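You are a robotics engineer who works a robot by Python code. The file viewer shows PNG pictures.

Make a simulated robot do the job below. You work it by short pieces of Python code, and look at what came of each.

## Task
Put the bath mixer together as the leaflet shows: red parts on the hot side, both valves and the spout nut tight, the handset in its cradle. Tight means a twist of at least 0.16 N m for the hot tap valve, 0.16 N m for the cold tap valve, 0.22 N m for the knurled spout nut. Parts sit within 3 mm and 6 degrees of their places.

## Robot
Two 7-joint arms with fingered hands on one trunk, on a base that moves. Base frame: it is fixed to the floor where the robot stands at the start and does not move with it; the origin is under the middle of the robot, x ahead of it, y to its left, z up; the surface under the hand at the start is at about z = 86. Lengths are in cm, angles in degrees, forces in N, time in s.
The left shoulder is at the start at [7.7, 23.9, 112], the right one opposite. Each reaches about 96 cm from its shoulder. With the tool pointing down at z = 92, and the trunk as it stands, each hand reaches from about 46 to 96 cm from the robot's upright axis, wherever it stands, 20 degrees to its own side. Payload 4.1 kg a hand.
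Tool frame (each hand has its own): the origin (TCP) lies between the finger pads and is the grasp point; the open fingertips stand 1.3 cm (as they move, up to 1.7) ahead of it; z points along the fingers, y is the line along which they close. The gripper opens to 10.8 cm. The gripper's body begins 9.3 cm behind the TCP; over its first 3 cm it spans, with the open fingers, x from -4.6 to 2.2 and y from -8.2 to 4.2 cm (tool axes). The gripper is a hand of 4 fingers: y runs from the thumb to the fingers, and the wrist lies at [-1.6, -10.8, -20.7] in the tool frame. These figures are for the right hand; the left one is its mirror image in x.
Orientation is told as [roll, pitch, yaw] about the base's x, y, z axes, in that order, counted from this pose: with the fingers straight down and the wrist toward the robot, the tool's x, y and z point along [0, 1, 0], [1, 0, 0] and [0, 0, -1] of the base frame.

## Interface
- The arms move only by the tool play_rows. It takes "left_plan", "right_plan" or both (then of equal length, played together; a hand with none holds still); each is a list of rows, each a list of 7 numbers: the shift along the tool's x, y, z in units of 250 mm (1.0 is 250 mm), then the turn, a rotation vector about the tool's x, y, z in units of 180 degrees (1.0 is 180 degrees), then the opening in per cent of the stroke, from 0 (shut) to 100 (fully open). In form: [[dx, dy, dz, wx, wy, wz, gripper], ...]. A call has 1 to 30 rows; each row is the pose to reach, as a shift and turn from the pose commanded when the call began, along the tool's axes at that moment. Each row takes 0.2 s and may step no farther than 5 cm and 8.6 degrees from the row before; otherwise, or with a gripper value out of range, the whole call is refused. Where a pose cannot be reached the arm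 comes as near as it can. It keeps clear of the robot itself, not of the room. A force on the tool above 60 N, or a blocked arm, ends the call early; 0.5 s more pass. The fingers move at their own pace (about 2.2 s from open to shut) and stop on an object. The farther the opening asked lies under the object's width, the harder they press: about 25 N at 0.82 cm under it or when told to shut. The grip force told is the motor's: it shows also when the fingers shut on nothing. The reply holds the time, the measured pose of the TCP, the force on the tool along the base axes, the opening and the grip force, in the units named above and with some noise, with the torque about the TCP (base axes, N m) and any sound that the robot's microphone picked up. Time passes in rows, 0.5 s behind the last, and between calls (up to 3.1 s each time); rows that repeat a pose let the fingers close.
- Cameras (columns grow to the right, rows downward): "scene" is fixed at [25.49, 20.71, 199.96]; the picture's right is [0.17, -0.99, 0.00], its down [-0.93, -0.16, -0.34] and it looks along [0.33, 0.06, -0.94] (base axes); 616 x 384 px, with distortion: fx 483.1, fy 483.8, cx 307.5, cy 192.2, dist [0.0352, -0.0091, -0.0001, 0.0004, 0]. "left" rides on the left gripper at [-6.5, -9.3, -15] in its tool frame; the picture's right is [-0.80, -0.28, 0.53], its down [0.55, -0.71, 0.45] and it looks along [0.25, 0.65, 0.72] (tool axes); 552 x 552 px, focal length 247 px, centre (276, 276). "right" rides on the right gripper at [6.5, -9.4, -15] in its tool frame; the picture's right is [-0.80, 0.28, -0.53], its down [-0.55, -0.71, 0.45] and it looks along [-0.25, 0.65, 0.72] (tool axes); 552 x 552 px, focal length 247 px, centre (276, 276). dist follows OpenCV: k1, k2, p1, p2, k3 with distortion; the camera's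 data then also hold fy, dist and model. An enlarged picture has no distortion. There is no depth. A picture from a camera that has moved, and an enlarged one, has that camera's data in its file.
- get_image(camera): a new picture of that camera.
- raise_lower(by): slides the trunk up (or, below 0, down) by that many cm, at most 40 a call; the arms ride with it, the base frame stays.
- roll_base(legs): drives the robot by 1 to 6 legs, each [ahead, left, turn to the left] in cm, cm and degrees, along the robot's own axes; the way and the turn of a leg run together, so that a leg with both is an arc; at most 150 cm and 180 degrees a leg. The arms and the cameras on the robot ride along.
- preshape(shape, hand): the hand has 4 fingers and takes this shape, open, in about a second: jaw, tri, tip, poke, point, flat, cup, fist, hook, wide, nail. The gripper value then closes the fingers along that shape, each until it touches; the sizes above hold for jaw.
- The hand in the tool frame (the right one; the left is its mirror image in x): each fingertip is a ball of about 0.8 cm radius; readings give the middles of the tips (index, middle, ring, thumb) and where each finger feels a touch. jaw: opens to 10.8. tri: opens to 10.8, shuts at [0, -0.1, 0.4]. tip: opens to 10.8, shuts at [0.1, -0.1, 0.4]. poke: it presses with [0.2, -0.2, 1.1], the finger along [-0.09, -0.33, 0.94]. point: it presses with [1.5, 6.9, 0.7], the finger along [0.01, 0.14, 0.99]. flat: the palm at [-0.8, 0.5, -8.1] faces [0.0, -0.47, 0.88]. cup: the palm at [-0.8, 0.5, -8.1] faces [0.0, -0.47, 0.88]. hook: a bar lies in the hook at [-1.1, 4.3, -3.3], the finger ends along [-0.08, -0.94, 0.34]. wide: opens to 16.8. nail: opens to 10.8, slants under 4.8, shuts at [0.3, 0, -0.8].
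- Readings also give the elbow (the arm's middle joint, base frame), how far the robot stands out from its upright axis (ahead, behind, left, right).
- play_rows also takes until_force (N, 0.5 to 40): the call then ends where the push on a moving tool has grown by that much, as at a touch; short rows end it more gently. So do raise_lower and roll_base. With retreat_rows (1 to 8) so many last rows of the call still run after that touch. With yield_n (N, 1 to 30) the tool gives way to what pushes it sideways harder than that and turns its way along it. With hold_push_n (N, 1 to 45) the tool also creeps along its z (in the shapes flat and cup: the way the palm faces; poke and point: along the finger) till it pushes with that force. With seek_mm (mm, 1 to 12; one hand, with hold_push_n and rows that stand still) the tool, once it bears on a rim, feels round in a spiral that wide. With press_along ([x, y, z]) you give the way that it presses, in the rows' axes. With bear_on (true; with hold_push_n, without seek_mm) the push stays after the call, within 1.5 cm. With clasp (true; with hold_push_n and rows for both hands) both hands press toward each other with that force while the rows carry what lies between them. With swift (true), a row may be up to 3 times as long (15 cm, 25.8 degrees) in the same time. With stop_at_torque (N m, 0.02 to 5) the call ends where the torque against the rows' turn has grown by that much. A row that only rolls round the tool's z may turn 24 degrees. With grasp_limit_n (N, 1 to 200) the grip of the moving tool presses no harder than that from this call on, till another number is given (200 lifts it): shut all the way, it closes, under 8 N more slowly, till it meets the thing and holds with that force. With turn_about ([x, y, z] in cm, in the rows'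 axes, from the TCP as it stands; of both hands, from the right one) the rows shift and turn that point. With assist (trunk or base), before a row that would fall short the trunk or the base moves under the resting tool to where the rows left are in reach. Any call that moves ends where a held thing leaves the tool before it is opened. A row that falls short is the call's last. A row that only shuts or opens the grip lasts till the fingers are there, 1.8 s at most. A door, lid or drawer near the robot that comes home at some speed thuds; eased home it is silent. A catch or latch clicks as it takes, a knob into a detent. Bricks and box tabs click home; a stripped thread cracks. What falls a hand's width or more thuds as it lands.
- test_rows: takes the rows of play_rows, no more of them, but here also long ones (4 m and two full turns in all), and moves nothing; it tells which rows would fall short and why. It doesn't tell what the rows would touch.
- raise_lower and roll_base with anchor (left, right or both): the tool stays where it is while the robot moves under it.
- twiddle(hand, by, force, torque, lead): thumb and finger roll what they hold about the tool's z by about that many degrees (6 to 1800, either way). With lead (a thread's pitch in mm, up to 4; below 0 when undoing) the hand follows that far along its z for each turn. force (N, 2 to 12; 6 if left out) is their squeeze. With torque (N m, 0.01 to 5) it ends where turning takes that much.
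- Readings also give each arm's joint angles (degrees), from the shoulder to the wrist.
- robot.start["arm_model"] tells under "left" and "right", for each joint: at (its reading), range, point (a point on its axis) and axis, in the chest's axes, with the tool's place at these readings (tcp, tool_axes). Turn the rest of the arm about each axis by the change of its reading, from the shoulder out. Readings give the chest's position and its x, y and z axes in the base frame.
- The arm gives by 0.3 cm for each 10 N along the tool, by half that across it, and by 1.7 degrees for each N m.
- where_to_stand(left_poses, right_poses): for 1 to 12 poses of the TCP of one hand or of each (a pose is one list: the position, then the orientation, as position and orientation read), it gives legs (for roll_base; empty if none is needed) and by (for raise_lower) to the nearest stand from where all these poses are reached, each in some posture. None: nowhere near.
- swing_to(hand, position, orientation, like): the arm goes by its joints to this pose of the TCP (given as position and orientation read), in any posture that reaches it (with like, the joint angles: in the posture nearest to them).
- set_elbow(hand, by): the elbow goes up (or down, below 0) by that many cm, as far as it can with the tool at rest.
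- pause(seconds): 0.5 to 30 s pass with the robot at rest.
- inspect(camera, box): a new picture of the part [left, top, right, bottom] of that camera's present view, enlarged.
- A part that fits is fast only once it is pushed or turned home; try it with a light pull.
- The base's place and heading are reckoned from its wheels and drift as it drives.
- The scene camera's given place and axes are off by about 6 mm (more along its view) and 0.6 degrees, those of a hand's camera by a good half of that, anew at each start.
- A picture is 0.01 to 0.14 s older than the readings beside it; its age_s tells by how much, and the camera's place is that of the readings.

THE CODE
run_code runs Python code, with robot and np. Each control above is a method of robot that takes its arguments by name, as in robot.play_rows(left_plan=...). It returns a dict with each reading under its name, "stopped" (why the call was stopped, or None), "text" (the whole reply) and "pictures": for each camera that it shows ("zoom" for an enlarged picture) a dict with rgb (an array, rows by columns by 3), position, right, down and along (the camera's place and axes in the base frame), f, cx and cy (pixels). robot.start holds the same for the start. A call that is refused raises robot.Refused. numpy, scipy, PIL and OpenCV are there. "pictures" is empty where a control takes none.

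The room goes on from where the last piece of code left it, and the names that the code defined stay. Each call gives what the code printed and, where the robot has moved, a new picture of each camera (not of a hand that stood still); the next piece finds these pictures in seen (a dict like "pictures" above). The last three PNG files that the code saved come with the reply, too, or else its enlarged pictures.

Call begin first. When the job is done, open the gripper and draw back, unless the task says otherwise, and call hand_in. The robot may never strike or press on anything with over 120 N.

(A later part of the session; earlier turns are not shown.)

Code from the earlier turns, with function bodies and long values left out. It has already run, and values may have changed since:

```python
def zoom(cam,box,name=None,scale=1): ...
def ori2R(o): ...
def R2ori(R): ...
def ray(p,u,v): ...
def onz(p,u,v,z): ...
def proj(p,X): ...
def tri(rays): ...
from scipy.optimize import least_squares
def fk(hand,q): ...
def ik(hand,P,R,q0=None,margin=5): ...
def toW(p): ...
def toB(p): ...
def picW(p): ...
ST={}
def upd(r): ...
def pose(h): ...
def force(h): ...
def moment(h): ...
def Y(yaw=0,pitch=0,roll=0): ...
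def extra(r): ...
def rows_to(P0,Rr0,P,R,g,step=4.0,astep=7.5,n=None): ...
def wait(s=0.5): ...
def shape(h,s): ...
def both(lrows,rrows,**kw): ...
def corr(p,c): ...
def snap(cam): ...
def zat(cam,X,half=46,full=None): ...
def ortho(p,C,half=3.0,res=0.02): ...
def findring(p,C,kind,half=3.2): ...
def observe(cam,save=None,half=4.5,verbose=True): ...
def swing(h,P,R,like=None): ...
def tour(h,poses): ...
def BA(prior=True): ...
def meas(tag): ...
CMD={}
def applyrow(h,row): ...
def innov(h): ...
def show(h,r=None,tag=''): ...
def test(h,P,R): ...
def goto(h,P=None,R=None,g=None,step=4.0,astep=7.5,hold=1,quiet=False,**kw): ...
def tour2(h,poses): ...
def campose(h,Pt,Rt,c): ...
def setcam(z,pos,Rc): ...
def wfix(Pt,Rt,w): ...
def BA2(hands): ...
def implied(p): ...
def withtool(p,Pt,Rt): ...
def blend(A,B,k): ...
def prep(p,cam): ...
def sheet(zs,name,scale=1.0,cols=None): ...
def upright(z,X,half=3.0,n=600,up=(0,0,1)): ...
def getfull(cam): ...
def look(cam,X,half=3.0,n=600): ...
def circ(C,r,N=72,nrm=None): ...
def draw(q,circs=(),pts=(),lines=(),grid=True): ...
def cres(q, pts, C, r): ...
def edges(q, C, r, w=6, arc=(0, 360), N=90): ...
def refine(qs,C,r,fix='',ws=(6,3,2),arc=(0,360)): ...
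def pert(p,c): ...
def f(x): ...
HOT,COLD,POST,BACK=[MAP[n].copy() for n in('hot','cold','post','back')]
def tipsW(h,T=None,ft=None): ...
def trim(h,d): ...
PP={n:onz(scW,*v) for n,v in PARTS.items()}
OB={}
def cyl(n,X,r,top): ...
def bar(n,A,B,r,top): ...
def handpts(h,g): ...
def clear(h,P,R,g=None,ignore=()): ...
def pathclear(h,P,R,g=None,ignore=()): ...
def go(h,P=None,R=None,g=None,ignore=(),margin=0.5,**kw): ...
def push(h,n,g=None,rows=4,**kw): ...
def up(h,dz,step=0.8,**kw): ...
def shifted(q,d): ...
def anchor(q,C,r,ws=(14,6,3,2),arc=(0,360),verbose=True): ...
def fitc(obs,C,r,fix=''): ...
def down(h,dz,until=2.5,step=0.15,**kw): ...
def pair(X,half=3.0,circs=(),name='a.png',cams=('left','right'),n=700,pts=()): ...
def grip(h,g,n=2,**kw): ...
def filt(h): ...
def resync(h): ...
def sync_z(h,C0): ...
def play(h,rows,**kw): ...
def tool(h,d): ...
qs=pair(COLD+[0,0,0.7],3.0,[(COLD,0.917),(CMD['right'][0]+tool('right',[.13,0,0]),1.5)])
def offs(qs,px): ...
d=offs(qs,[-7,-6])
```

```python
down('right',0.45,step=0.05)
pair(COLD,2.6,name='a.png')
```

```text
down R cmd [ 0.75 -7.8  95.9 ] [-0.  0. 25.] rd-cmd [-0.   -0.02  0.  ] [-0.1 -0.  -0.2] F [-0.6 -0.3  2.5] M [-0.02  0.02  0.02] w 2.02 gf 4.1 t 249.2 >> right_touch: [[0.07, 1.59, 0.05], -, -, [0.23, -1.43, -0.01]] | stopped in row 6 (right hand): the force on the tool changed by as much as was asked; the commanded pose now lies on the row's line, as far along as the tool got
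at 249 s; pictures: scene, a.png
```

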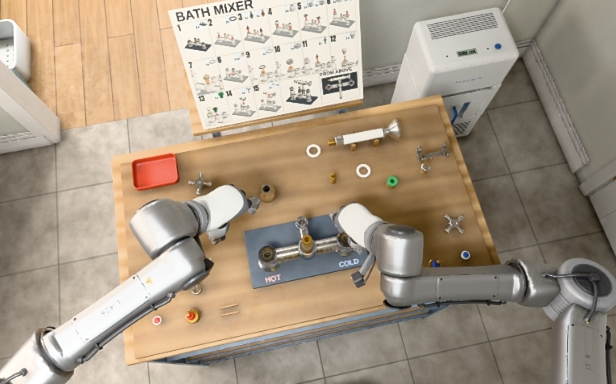

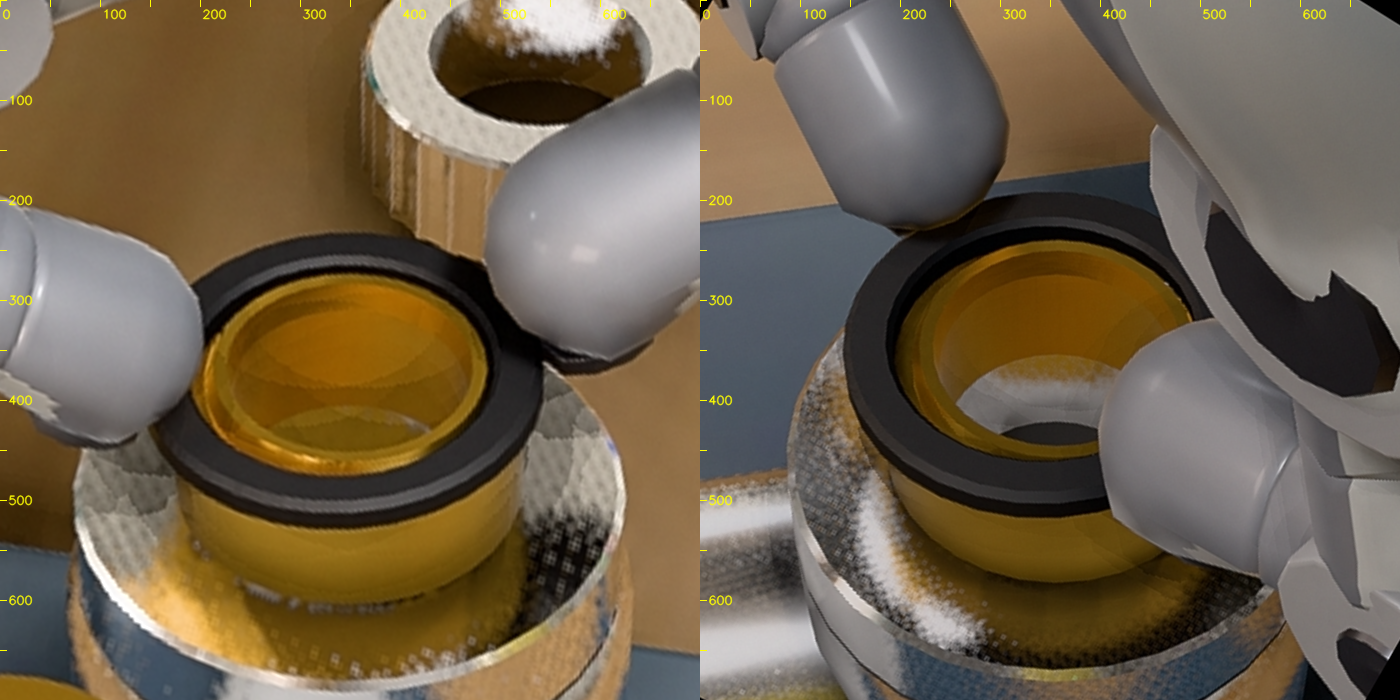

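```python
grip('right',34)
up('right',5,step=1.0)
go('right',[4,-17,104],Y(35),hold=2)
pair(COLD,2.6,name='a.png')
V={}
V['r',0]=look('right',PP['vred']+[0,0,1],4,700); V['l',0]=look('left',PP['vblue']+[0,0,1],4,700)
sheet([draw(v) for v in V.values()],'b.png')
```

```text
grip R cmd [ 0.75 -7.8  95.9 ] [-0.  0. 25.] rd-cmd [ 0.02 -0.   -0.05] [-0.1  0.  -0.2] F [0.6 0.1 0.1] M [-0.04 -0.02  0.03] w 3.53 gf 0.1 t 250.7 >> right_mean force: [0.05, -0.37, 0.58]
 R cmd [  0.76  -7.81 100.91] [-0.  0. 25.] rd-cmd [ 0.07 -0.08  0.  ] [-0.1 -0.  -0.2] F [-0.4  0.1  0.3] M [0.   0.03 0.  ] w 3.53 gf 0.1 t 252.1 
 R cmd [  3.99 -17.01 103.99] [-0. -0. 35.] rd-cmd [-0.06 -0.1  -0.01] [ 0.1 -0.2 -0.1] F [-0.3  0.4 -0.1] M [ 0.03 -0.04  0.  ] w 3.53 gf 0.0 t 253.3 >> right_mean force: [0.19, -0.39, 0.37]
at 253 s; pictures: scene, right, a.png, b.png
```

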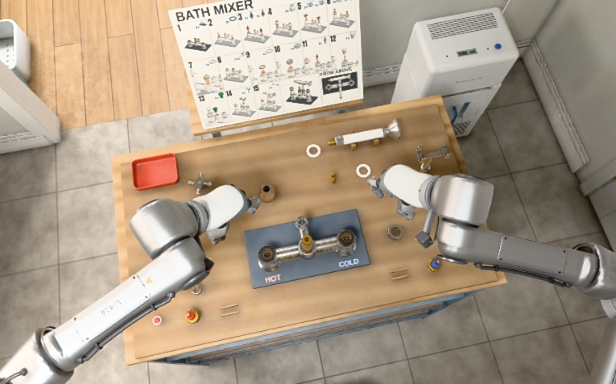

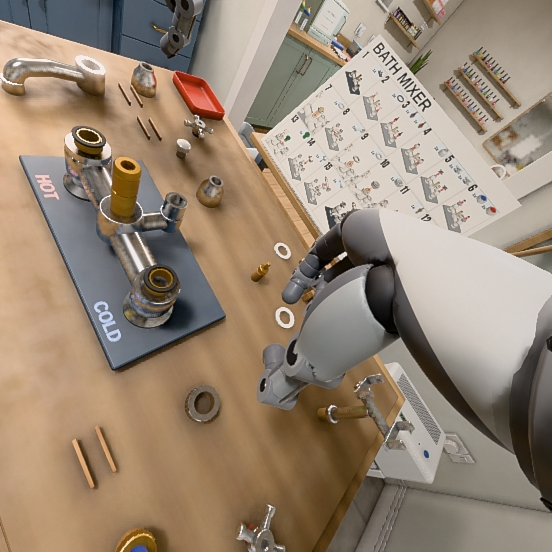

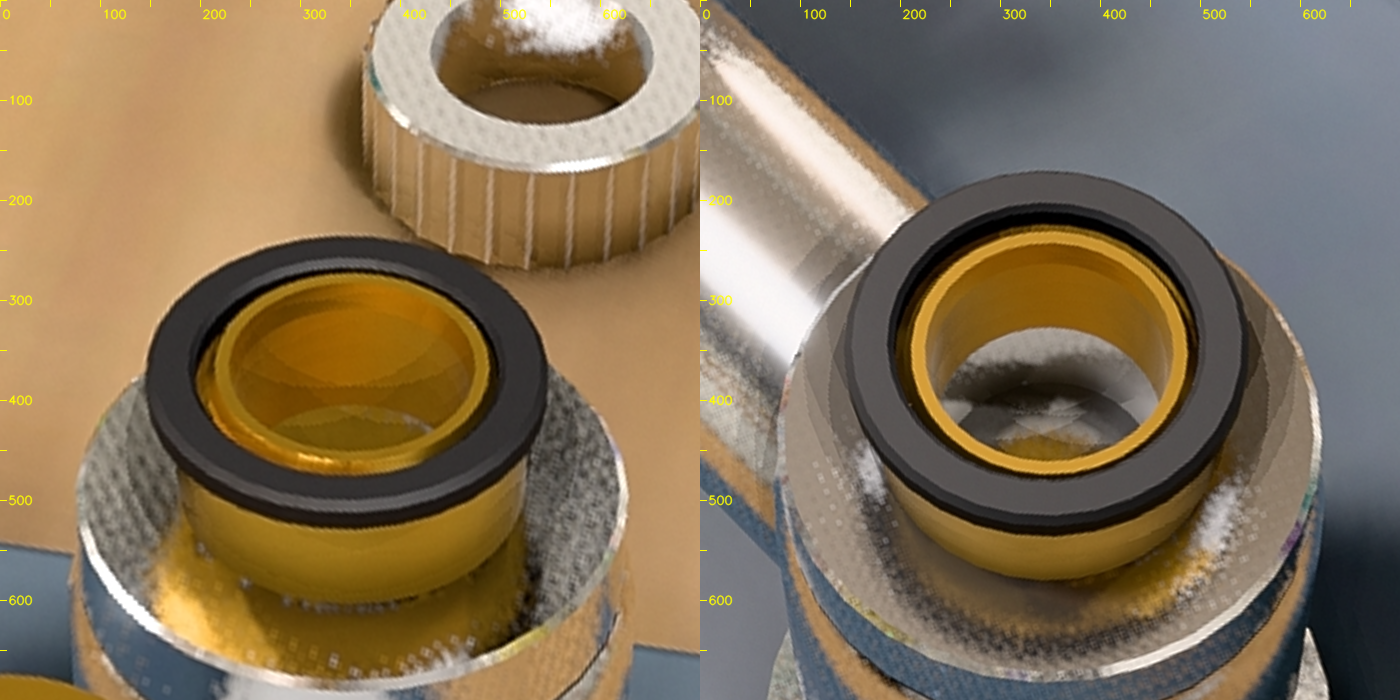

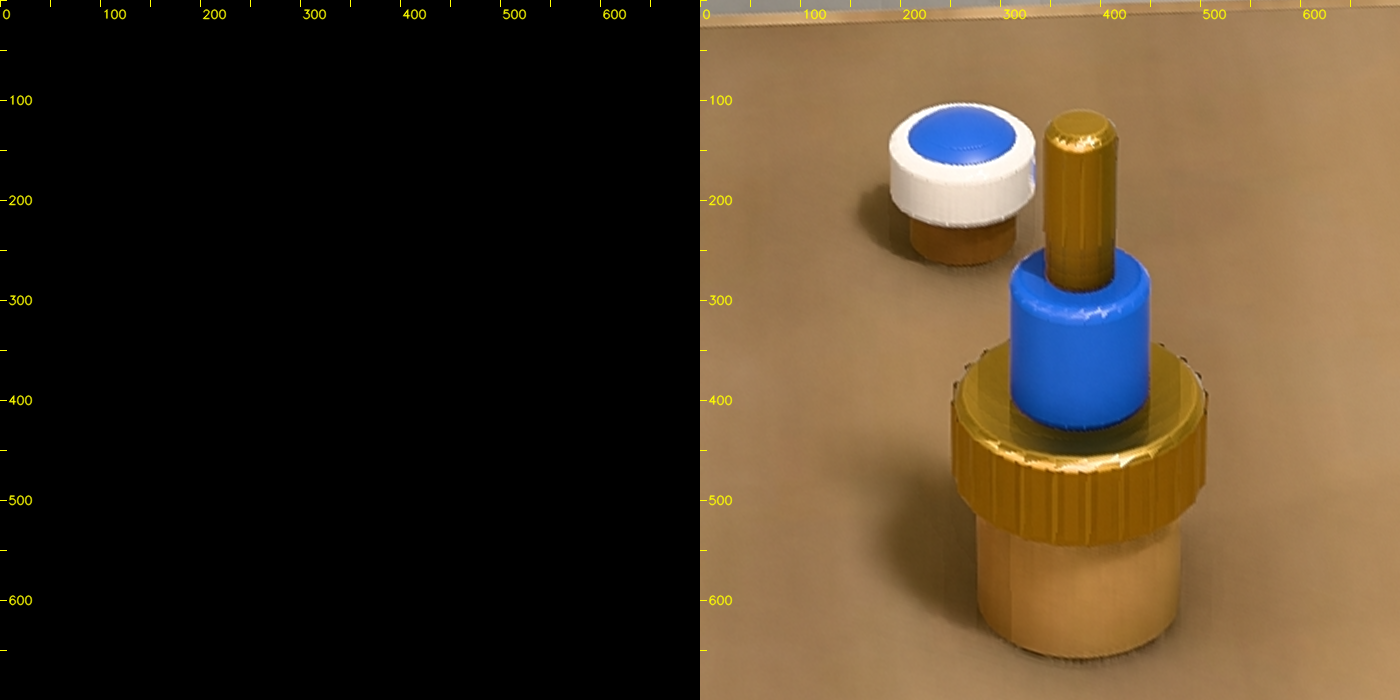

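```python
vl=V['l',0]
go('right',[-2,-24,104],Y(15),g=60,hold=2); 
go('left',[-3,27,104],Y(-15),hold=2); wait()
V={}
for h,n in(('left','vred'),('scene','vred'),('right','vblue'),('scene','vblue')): V[h,n]=look(h,PP[n]+[0,0,1],3.5,600)
sheet([draw(v) for v in V.values()],'a.png',1,2)
```

```text
R cmd [ -2.01 -24.02 103.97] [ 0.  0. 15.] rd-cmd [-0.09 -0.18 -0.09] [0.1 0.1 0.2] F [-0.8  0.3 -0.4] M [0.   0.01 0.  ] w 6.43 gf 0.0 t 254.8 >> right_mean force: [0.38, -0.2, 0.0]
 L cmd [ -2.99  27.   104.04] [ -0.   0. -15.] rd-cmd [ 0.11 -0.04  0.07] [-0.2  0.2 -0.1] F [ 0.8 -0.3 -0.4] M [ 0.    0.01 -0.01] w 6.45 gf 0.1 t 256.9 >> left_mean force: [-0.34, 0.28, -0.1]
at 257 s; pictures: scene, right, left, a.png
```

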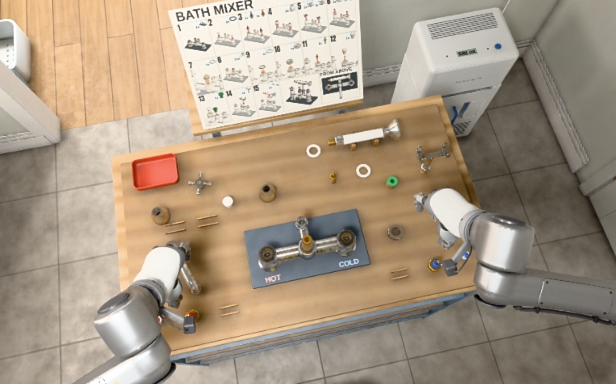

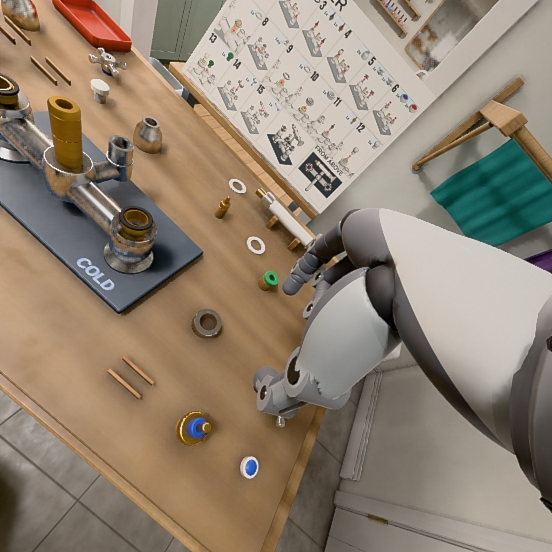

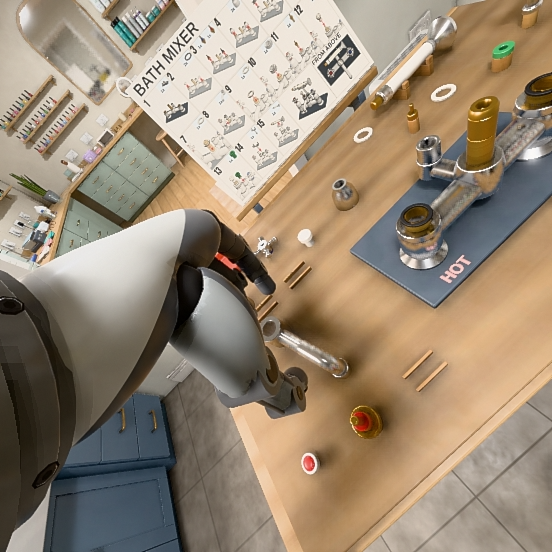

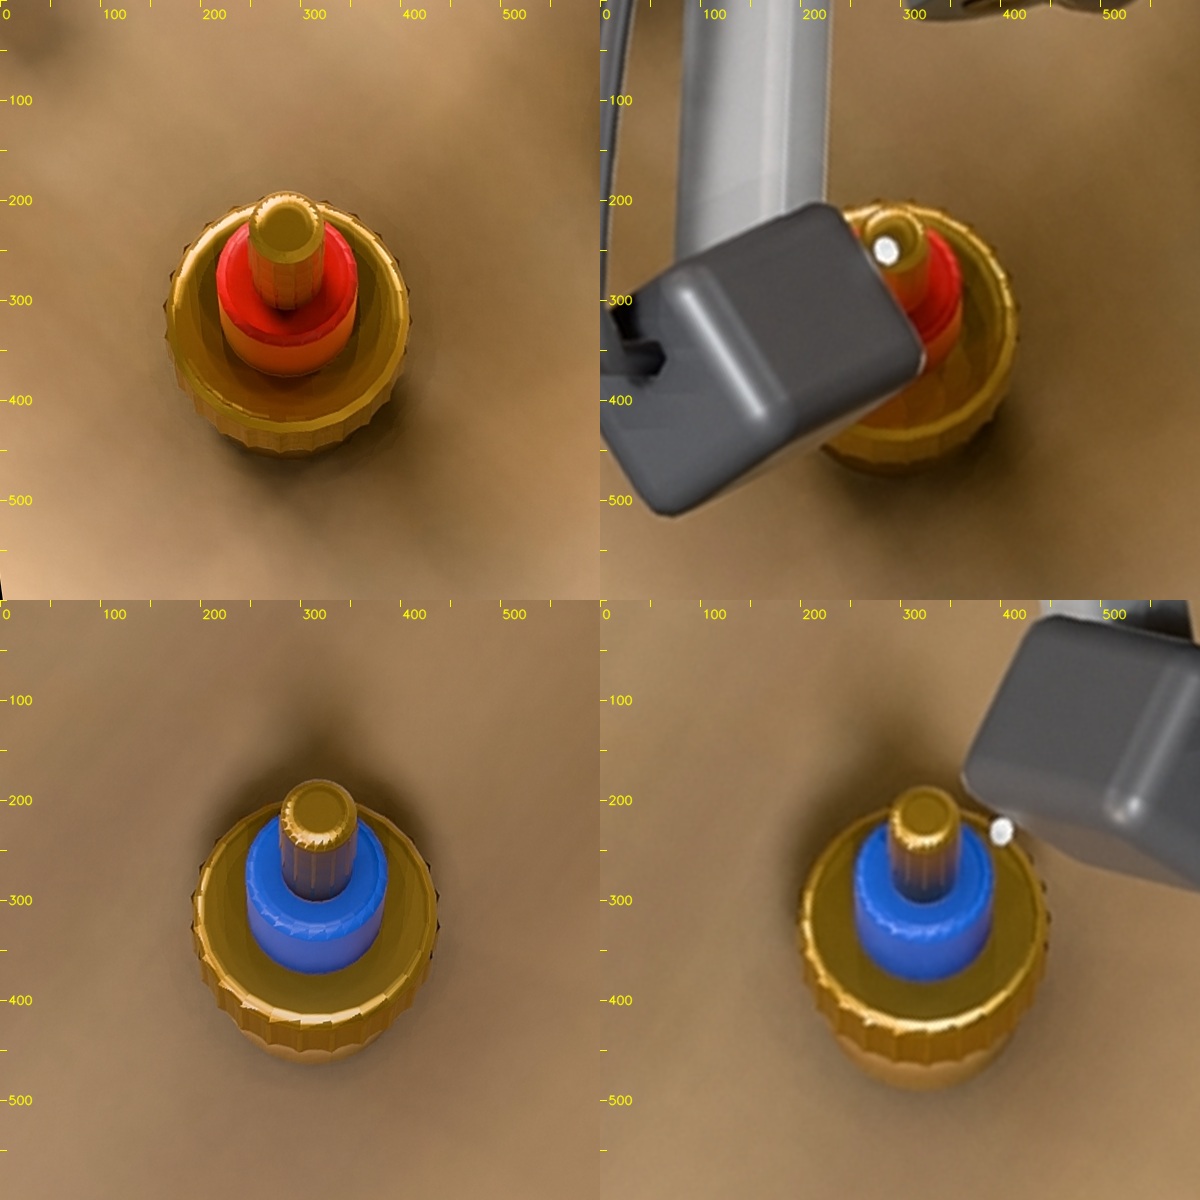

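```python
X,e=tri([ray(vl,380,125),ray(V['right','vblue'],319,209),ray(V['scene','vblue'],325,213)]); print('stem top',X,e)
C,r,e=fitc([(vl,[(253,400),(506,400),(380,469)]),(V['right','vblue'],[(194,322),(438,322),(316,429)]),(V['scene','vblue'],[(199,322),(447,322),(323,434)])],X-[0,0,3.5],1.43); print('flange top',C,r,e)
VB=C.copy()
def prof(q,axis,items):
    # items: name -> (u_left,u_right,v_near): circle on the given axis
    for nm,(ul,ur,vn) in items.items():
        def f(x):
            E=proj(q,circ([axis[0],axis[1],x[0]],x[1],180)); return [E[:,0].max()-E[:,0].min()-(ur-ul),E[:,1].max()-vn]
        s=least_squares(lambda y:f(y+[axis[2],1]),[0,0],method='lm'); print('  ',nm,'z %.2f r %.3f'%(s.x[0]+axis[2],s.x[1]+1))
prof(vl,VB,dict(sleevefoot=(277,481,658),flangebot=(252,507,545),flangetop=(252,507,471),bluebot=(310,448,430),bluetop=(310,450,320),stemfoot=(346,415,291),stemtop=(355,407,138)))
C,r,e=fitc([(V['left','vred'],[(166,318),(410,318),(288,431),(288,200)])],np.r_[PP['vred'][:2],VB[2]],1.43,fix='z'); print('red flange',C,r,e); VR=C.copy()
C2,r,e=fitc([(V['scene','vred'],[(417,322),(295,441),(295,203)])],C,1.43,fix='zr'); print('red flange scene',C2,r,e)
```

```text
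stem top [ -8.05 -26.85  93.42] [0.1349947930207346, 0.13631206559594838, 0.0033083325624243933]
flange top [ -8.07 -26.78  89.76] 1.4296470986492429 0.038655137460318824
   sleevefoot z 86.89 r 1.211
   flangebot z 88.72 r 1.486
   flangetop z 89.75 r 1.471
   bluebot z 89.84 r 0.795
   bluetop z 91.35 r 0.795
   stemfoot z 91.47 r 0.391
   stemtop z 93.43 r 0.289
red flange [-8.64 29.44 89.76] 1.4434322527134982 0.014622737248191464
red flange scene [-8.63 29.31 89.76] 1.43 0.015191346081867582
at 257 s; pictures: none, as the robot has not moved
```

```python
VB=np.array([-8.07,-26.80,89.95]); VR=np.array([-8.60,29.36,89.95])
go('left',[0,16,116],Y(-15),g=60,quiet=True)
shape('left','tip'); grip('left',28)
print(ST['left_fingertips'])
go('right',[6,-12,108],Y(60,-20,-15),hold=2); wait()
P=CMD['left'][0]
def toolgrid(h,q):
    P,R=CMD[h]; L=[]
    L.append((P+R@[0,0,1],P+R@[0,0,-8]))
    for z in range(-8,1,1): L.append((P+R@[0,-0.4,z],P+R@[0,0.4,z]))
    return L
q1=look('right',P+[0,0,3.5],6,800); L1=toolgrid('left',q1); print(q1['along'])
goto('left',P,Y(-75),hold=2); wait()
q2=look('right',P+[0,0,3.5],6,800); L2=toolgrid('left',q2)
sheet([draw(q1,lines=L1),draw(q2,lines=L2)],'a.png')
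```

```text
grip L cmd [  0.    16.   116.06] [ -0.   0. -15.] rd-cmd [ 0.07 -0.06  0.19] [-0.2  0.2 -0.1] F [ 0.6  0.3 -0.2] M [-0.    0.04  0.02] w 2.99 gf 0.0 t 262.4 >> left_mean force: [-0.18, 0.1, 0.31]
[[0.01, 2.22, 0.39], [1.01, -0.42, -5.1], [2.7, -0.78, -5.92], [0.11, -2.4, 0.3]]
 R cmd [  6.   -12.01 108.01] [-15. -20.  60.] rd-cmd [-0.03 -0.11  0.02] [ 0.   0.1 -0.1] F [0.1 0.4 0.3] M [-0.02  0.01 -0.02] w 6.47 gf 0.0 t 264.4 >> right_mean force: [-0.2, 0.28, -0.25]
[0.27 0.96 0.08]
 L cmd [  0.    16.   116.06] [  0.   0. -75.] rd-cmd [ 0.01 -0.   -0.03] [-0.2 -0.3  0.1] F [-0.  -0.9 -0.9] M [ 0.04  0.01 -0.02] w 2.97 gf 0.0 t 266.9 >> left_mean force: [-0.16, -0.06, 0.05]
at 267 s; pictures: scene, right, left, a.png
```

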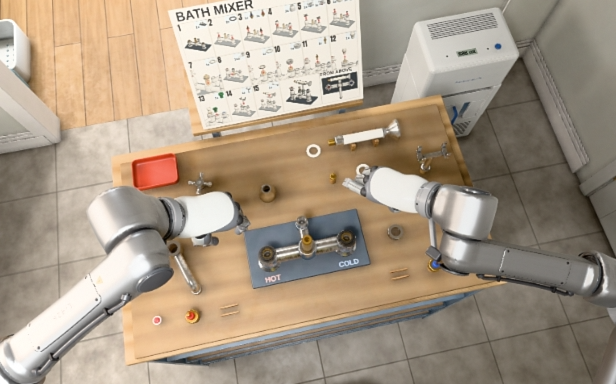

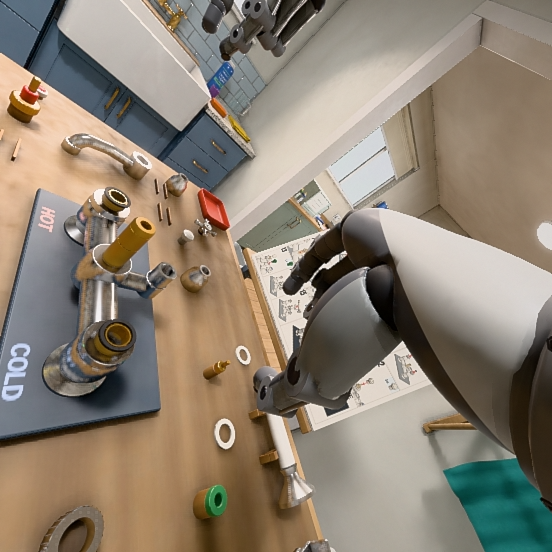

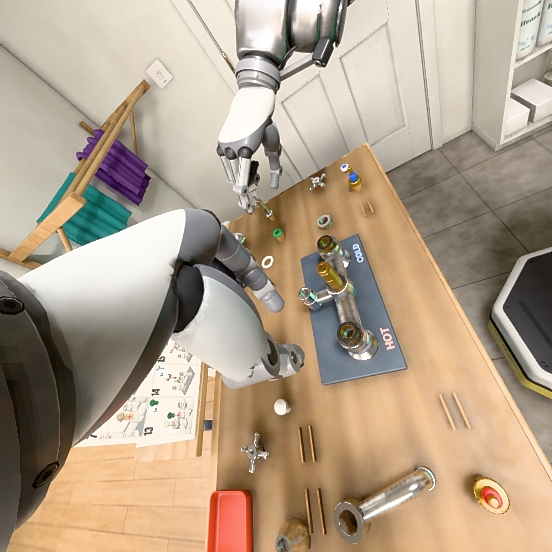

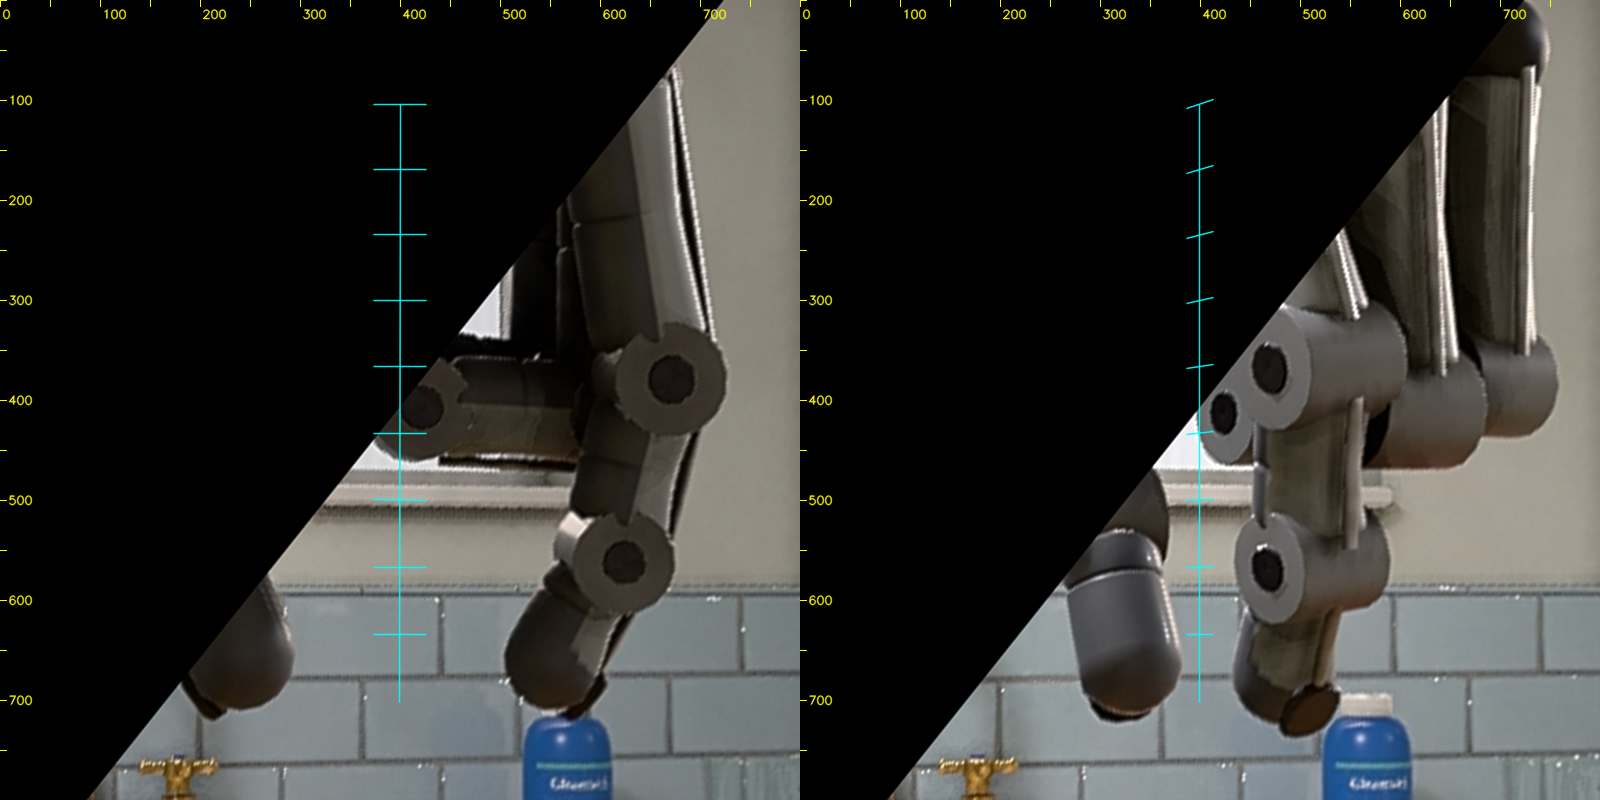

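```python
def handpts(h,g):
    yt=0.8+g*0.054; S=[]
    def seg(A,B,r,n=4,tag=''):
        for t in np.linspace(0,1,n): S.append((np.array(A)*(1-t)+np.array(B)*t,r,tag))
    nail=ST[h+'_shape']=='nail' and g<50
    zt=-0.8 if nail else 0.35
    D=[0.3,yt+(1.9 if nail else 1.1),-1.6 if nail else -1.1]; J=[0.5,max(3.3,min(yt+(2.8 if nail else 1.8),6.2)),-3.8]
    seg([0.1,yt,zt],D,0.85,3,'index'); seg(D,J,0.95,4,'index1'); seg(J,[0.9,3.2,-9],1.1,4,'index2')
    D=[-0.1,-yt-(2.2 if nail else 1.3),-1.5]; J=[-0.3,-max(3.6,min(yt+2.2,5.9)),-4]
    seg([0,-yt,zt],D,0.9,3,'thumb'); seg(D,J,1.15,3,'thumb1'); seg(J,[-0.8,-4,-8],1.6,4,'thumb2')
    if ST[h+'_shape'] in('tip','nail'):
        seg([-1,0.3,-3.4],[-1,3.3,-3.4],0.85,4,'mid'); seg([-2.8,0.2,-3.9],[-2.9,3.2,-3.9],0.85,4,'ring'); seg([-2.8,-0.7,-5.5],[-2.9,3.2,-7],1.0,4,'ring')
    else:
        for xx in(-1,-2.8): seg([xx,yt,0.3],[xx,max(3.3,min(yt+1.8,6.5)),-4],0.95,5,'fing'); seg([xx,max(3.3,min(yt+1.8,6.5)),-4],[xx,3.2,-9],1.1,4,'fing2')
    for xx in(-2.8,0.2): seg([xx,-5.5,-11.5],[xx,1.8,-10.2],2.4,4,'palm')
    S.append((np.array([6.5,-10,-16.2]),3.0,'cam')); S.append((np.array([-1.3,-6,-15]),4.5,'wrist1')); S.append((np.array([-1.6,-10.8,-20.7]),6,'wrist'))
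    X=np.array([s[0] for s in S],float)
    if h=='left': X[:,0]*=-1
    return X,np.array([s[1] for s in S]),[s[2] for s in S]
go('right',[5,-12,106],Y(55),hold=1,quiet=True)
print(clear('left',[VR[0],VR[1],91.4],Y(-20),28,ignore=('vred',)))
go('left',[VR[0],VR[1],104],Y(-20),g=30)
go('left',[VR[0],VR[1],95.0],step=2,hold=2,ignore=('vred',)); wait()
qs=pair(VR+[0,0,2.5],4,[(VR,1.43),(VR+[0,0,3.68],0.3)],pts=[CMD['left'][0]])
```

```text
[(0.27, 'spout', 'index1'), (6.36, 'capR', 'thumb'), (14.66, 'hot', 'index2')]
 L cmd [ -8.59  29.35 103.94] [ -0.  -0. -20.] rd-cmd [ 0.09 -0.13 -0.21] [-0.5 -0.1 -0.2] F [0.1 0.4 0.6] M [ 0.01 -0.    0.01] w 3.15 gf 0.2 t 271.0 
 L cmd [-8.6  29.35 95.01] [ -0.  -0. -20.] rd-cmd [-0.04 -0.07  0.04] [-0.4 -0.1 -0.2] F [-0.6  0.6  0.6] M [-0.01  0.    0.03] w 3.15 gf 0.1 t 272.6 >> left_mean force: [0.31, -0.08, -0.31]
at 273 s; pictures: scene, right, left, a.png
```

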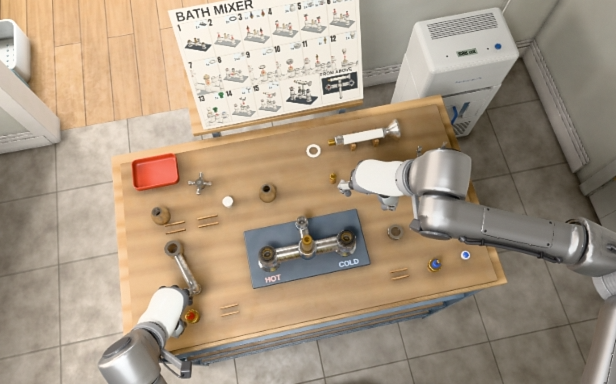

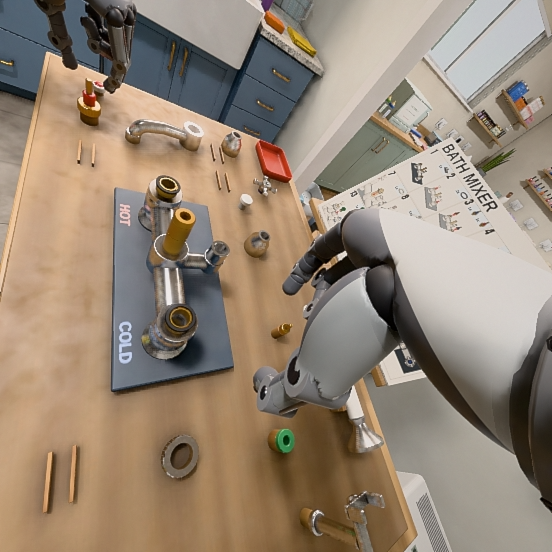

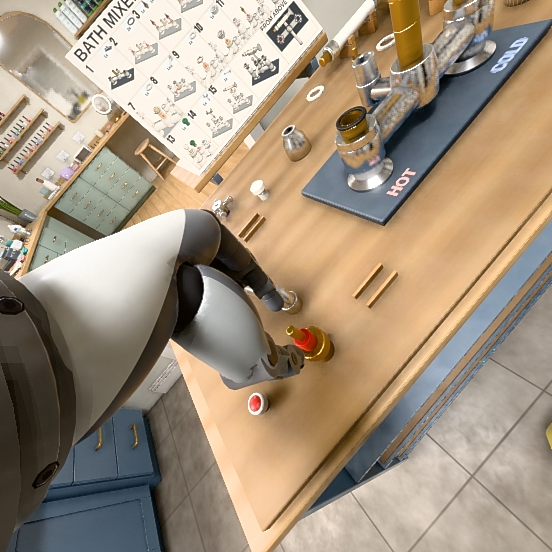

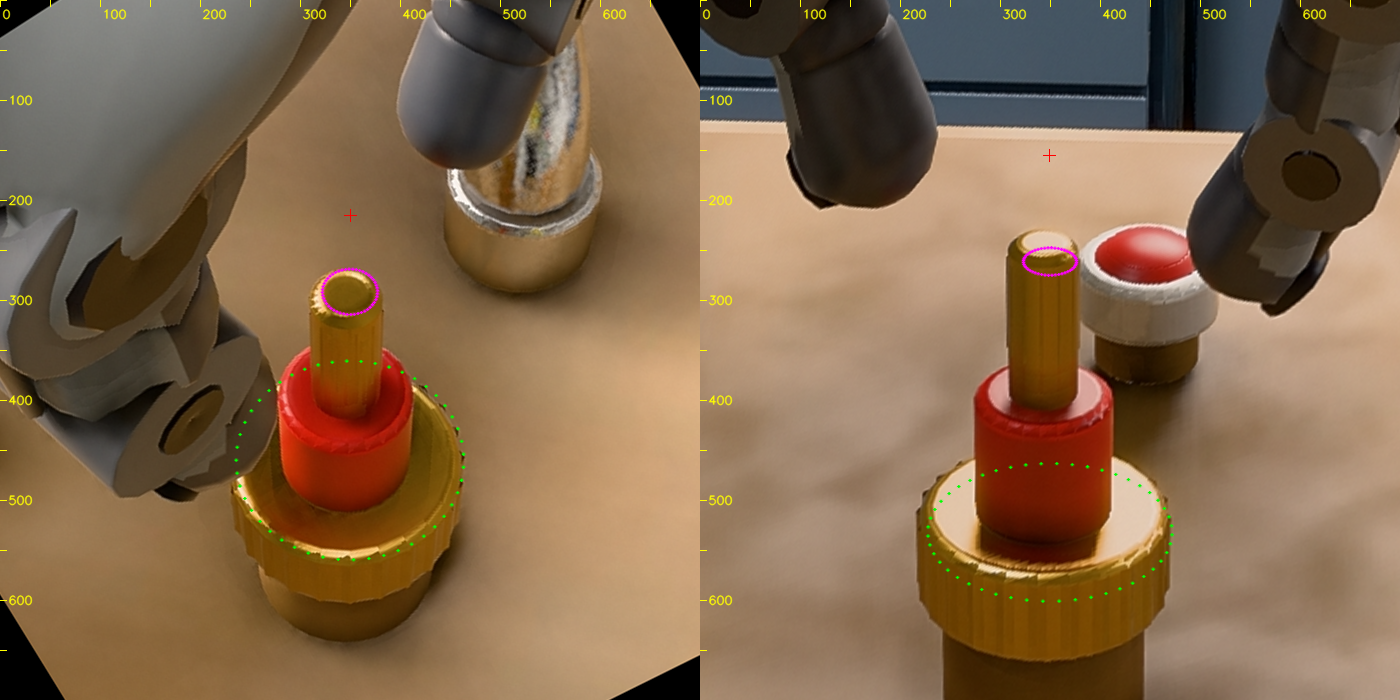

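```python
goto('left',[VR[0]-0.05,VR[1]+0.05,95.0],g=25,hold=1,quiet=True)
down('left',3.55,step=0.4)
pair(VR+[0,0,1.5],3.5,name='a.png')
grip('left',0,n=3,grasp_limit_n=12); print(ST['left_fingertips'])
pair(VR+[0,0,1.5],3.5,name='b.png')
```

```text
down L cmd [-8.65 29.41 91.43] [ -0.1  -0.1 -20. ] rd-cmd [ 0.03 -0.03 -0.1 ] [-0.4 -0.1 -0.2] F [-0.  -0.3  0.7] M [ 0.02  0.02 -0.01] w 2.74 gf 0.0 t 276.3 >> left_mean force: [0.25, -0.05, -0.27]
grip L cmd [-8.65 29.41 91.43] [ -0.1  -0.1 -20. ] rd-cmd [ 0.2  -0.03 -0.1 ] [-0.4 -0.1 -0.2] F [-0.5  0.4  1. ] M [ 0.01 -0.03  0.01] w 0.93 gf 11.6 t 278.2 >> left_mean force: [0.03, 0.42, 0.93] | left_touch: [[-0.18, 0.9, 0.64], -, -, [-0.13, -0.91, 0.43]]
[[-0.15, 1.14, 0.34], [0.9, -0.45, -5.83], [2.69, -0.63, -6.81], [-0.02, -1.46, 0.29]]
at 278 s; pictures: scene, left, a.png, b.png
```

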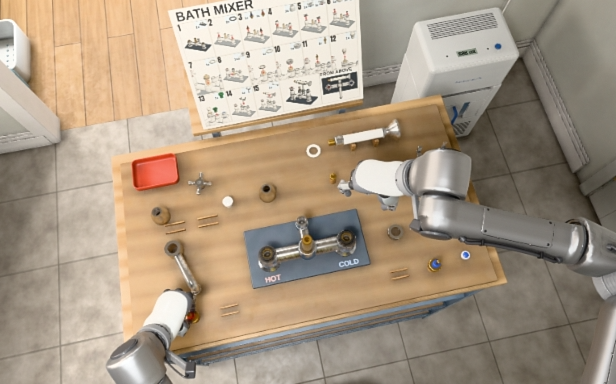

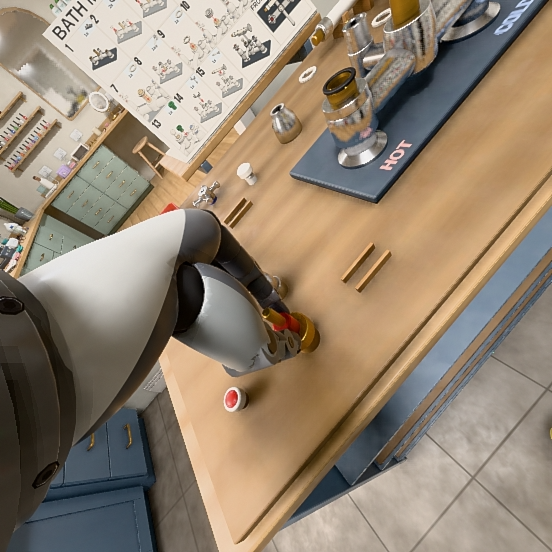

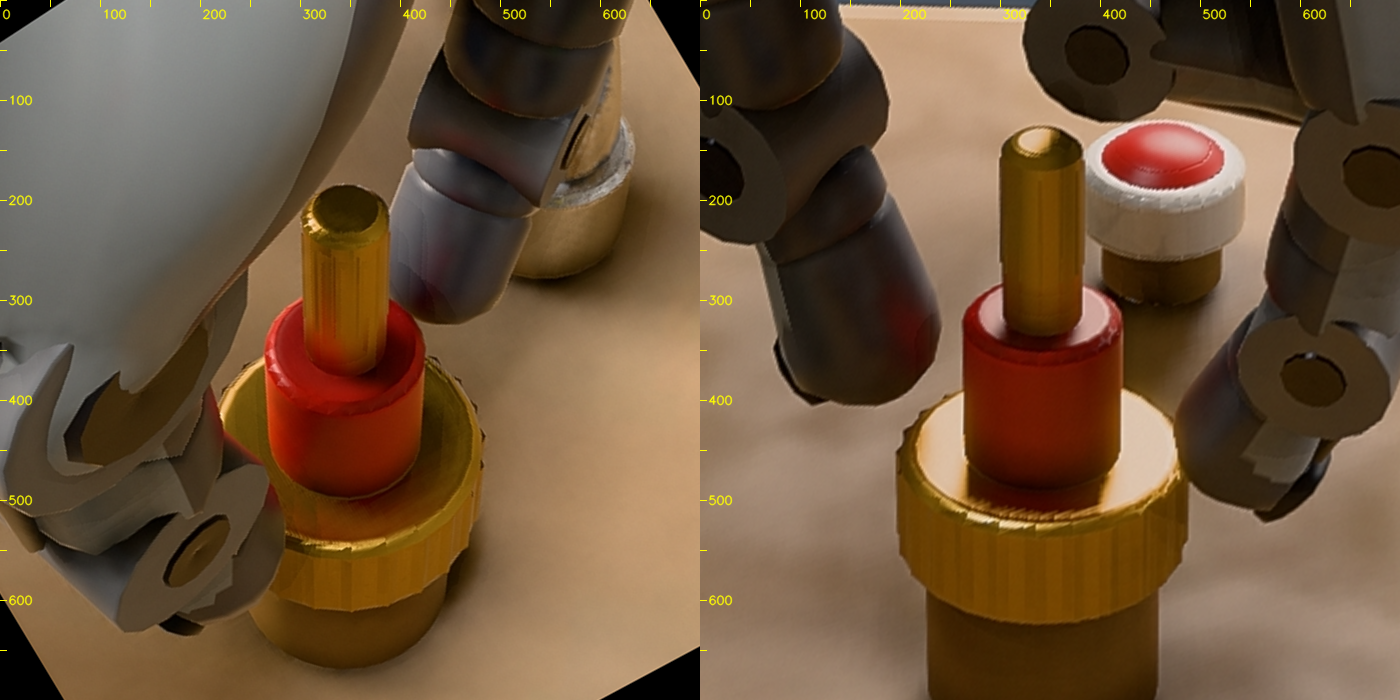

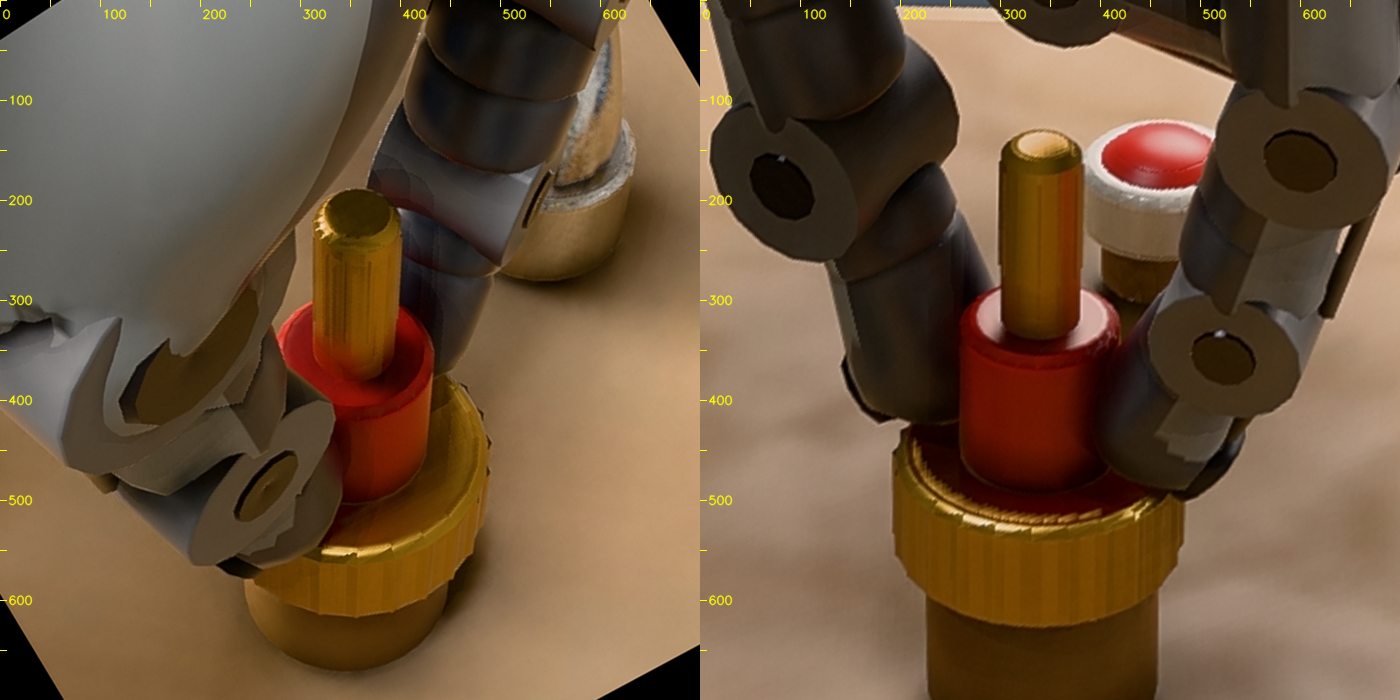

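```python
up('left',3.5,step=0.5,hold=2,until_force=8)
pair(VR+[0,0,3.2],4,name='a.png')
```

```text
L cmd [-8.64 29.4  94.91] [ -0.1  -0.1 -20. ] rd-cmd [ 0.08 -0.13 -0.14] [-0.4 -0.1 -0.2] F [ 1.3 -0.1 -0.7] M [ 0.01 -0.01 -0.03] w 0.99 gf 11.7 t 280.2 >> left_mean force: [0.12, 0.09, -0.5] | left_touch: [[-0.16, 0.93, 0.77], -, -, [-0.07, -0.83, 0.41]]
at 280 s; pictures: scene, left, a.png
```

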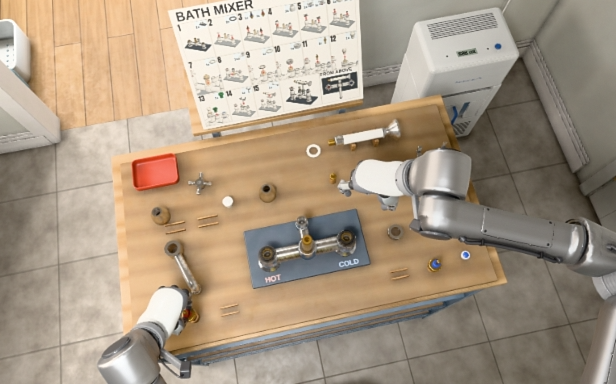

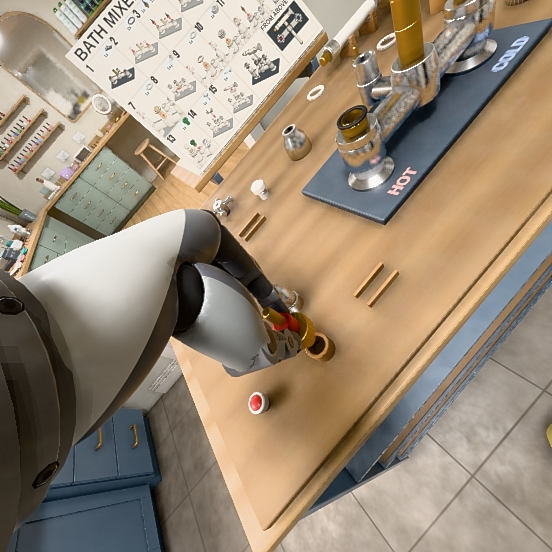

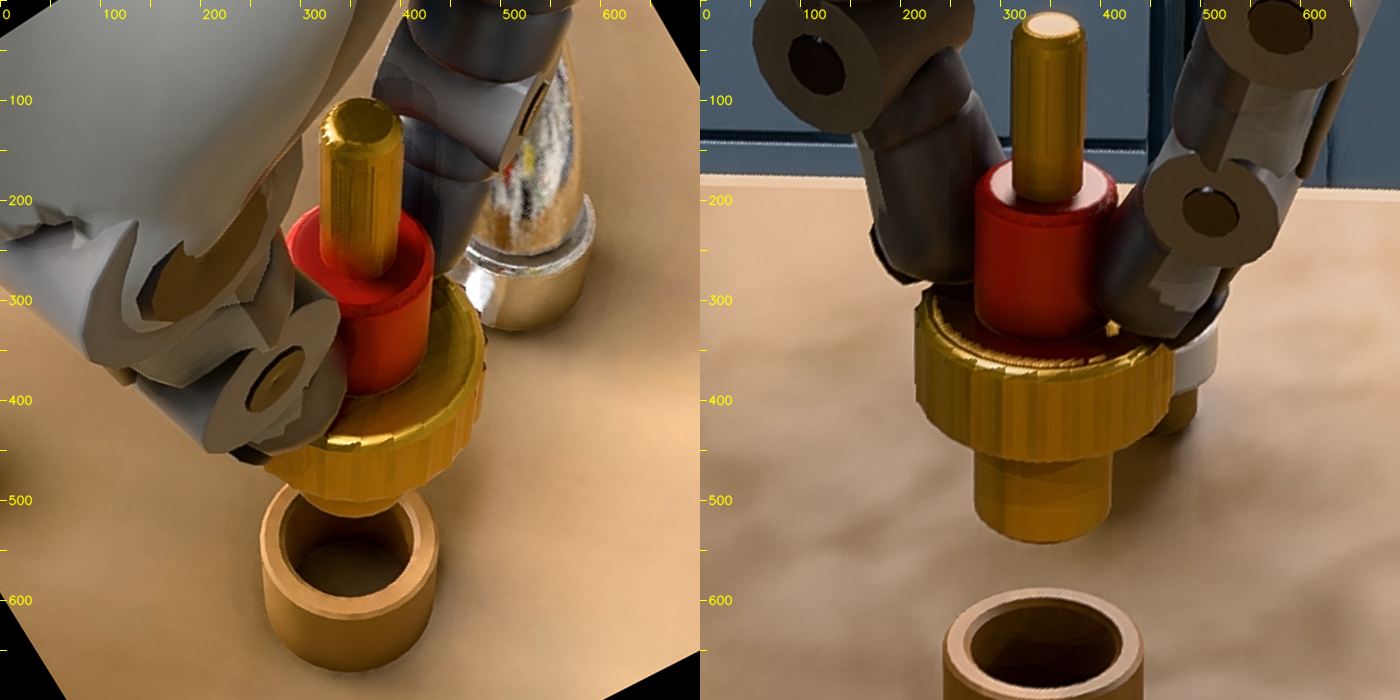

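```python
del OB['vred']; cyl('sleeveR',VR,1.2,88.9)
up('left',103-CMD['left'][0][2],step=1.5)
go('left',np.r_[HOT[:2],103]+[0,0.05,0],Y(-25),step=2.0,astep=4)
goto('left',CMD['left'][0]-[0,0,2.4],step=0.6,hold=2); wait()
qs=pair(HOT+[0,0,3.0],4.6,n=800)
```

```text
L cmd [ -8.63  29.38 102.99] [ -0.1  -0.1 -20.1] rd-cmd [ 0.14 -0.14 -0.09] [-0.2 -0.2 -0.1] F [ 0.7 -0.7 -1.1] M [0.01 0.01 0.01] w 0.99 gf 11.9 t 281.8 >> left_touch: [[-0.17, 0.86, 0.59], -, -, [-0.14, -0.8, 0.46]]
 L cmd [  0.52  10.42 103.  ] [ -0.  -0. -25.] rd-cmd [-0.    0.12  0.03] [-0.2  0.1  0.3] F [-0.3 -0.2 -1.1] M [ 0.02  0.02 -0.02] w 1.0 gf 11.9 t 284.6 >> left_touch: [[-0.19, 0.91, 0.52], -, -, [-0.11, -0.8, 0.43]]
 L cmd [  0.54  10.42 100.6 ] [ -0.  -0. -25.] rd-cmd [ 0.15 -0.   -0.01] [-0.2  0.1  0.3] F [-0.6  0.9 -0.9] M [-0.    0.02 -0.02] w 1.0 gf 12.0 t 286.2 >> left_mean force: [-0.1, -0.04, -0.92] | left_touch: [[-0.23, 0.81, 0.57], -, -, [-0.09, -0.76, 0.31]]
at 287 s; pictures: scene, left, a.png
```

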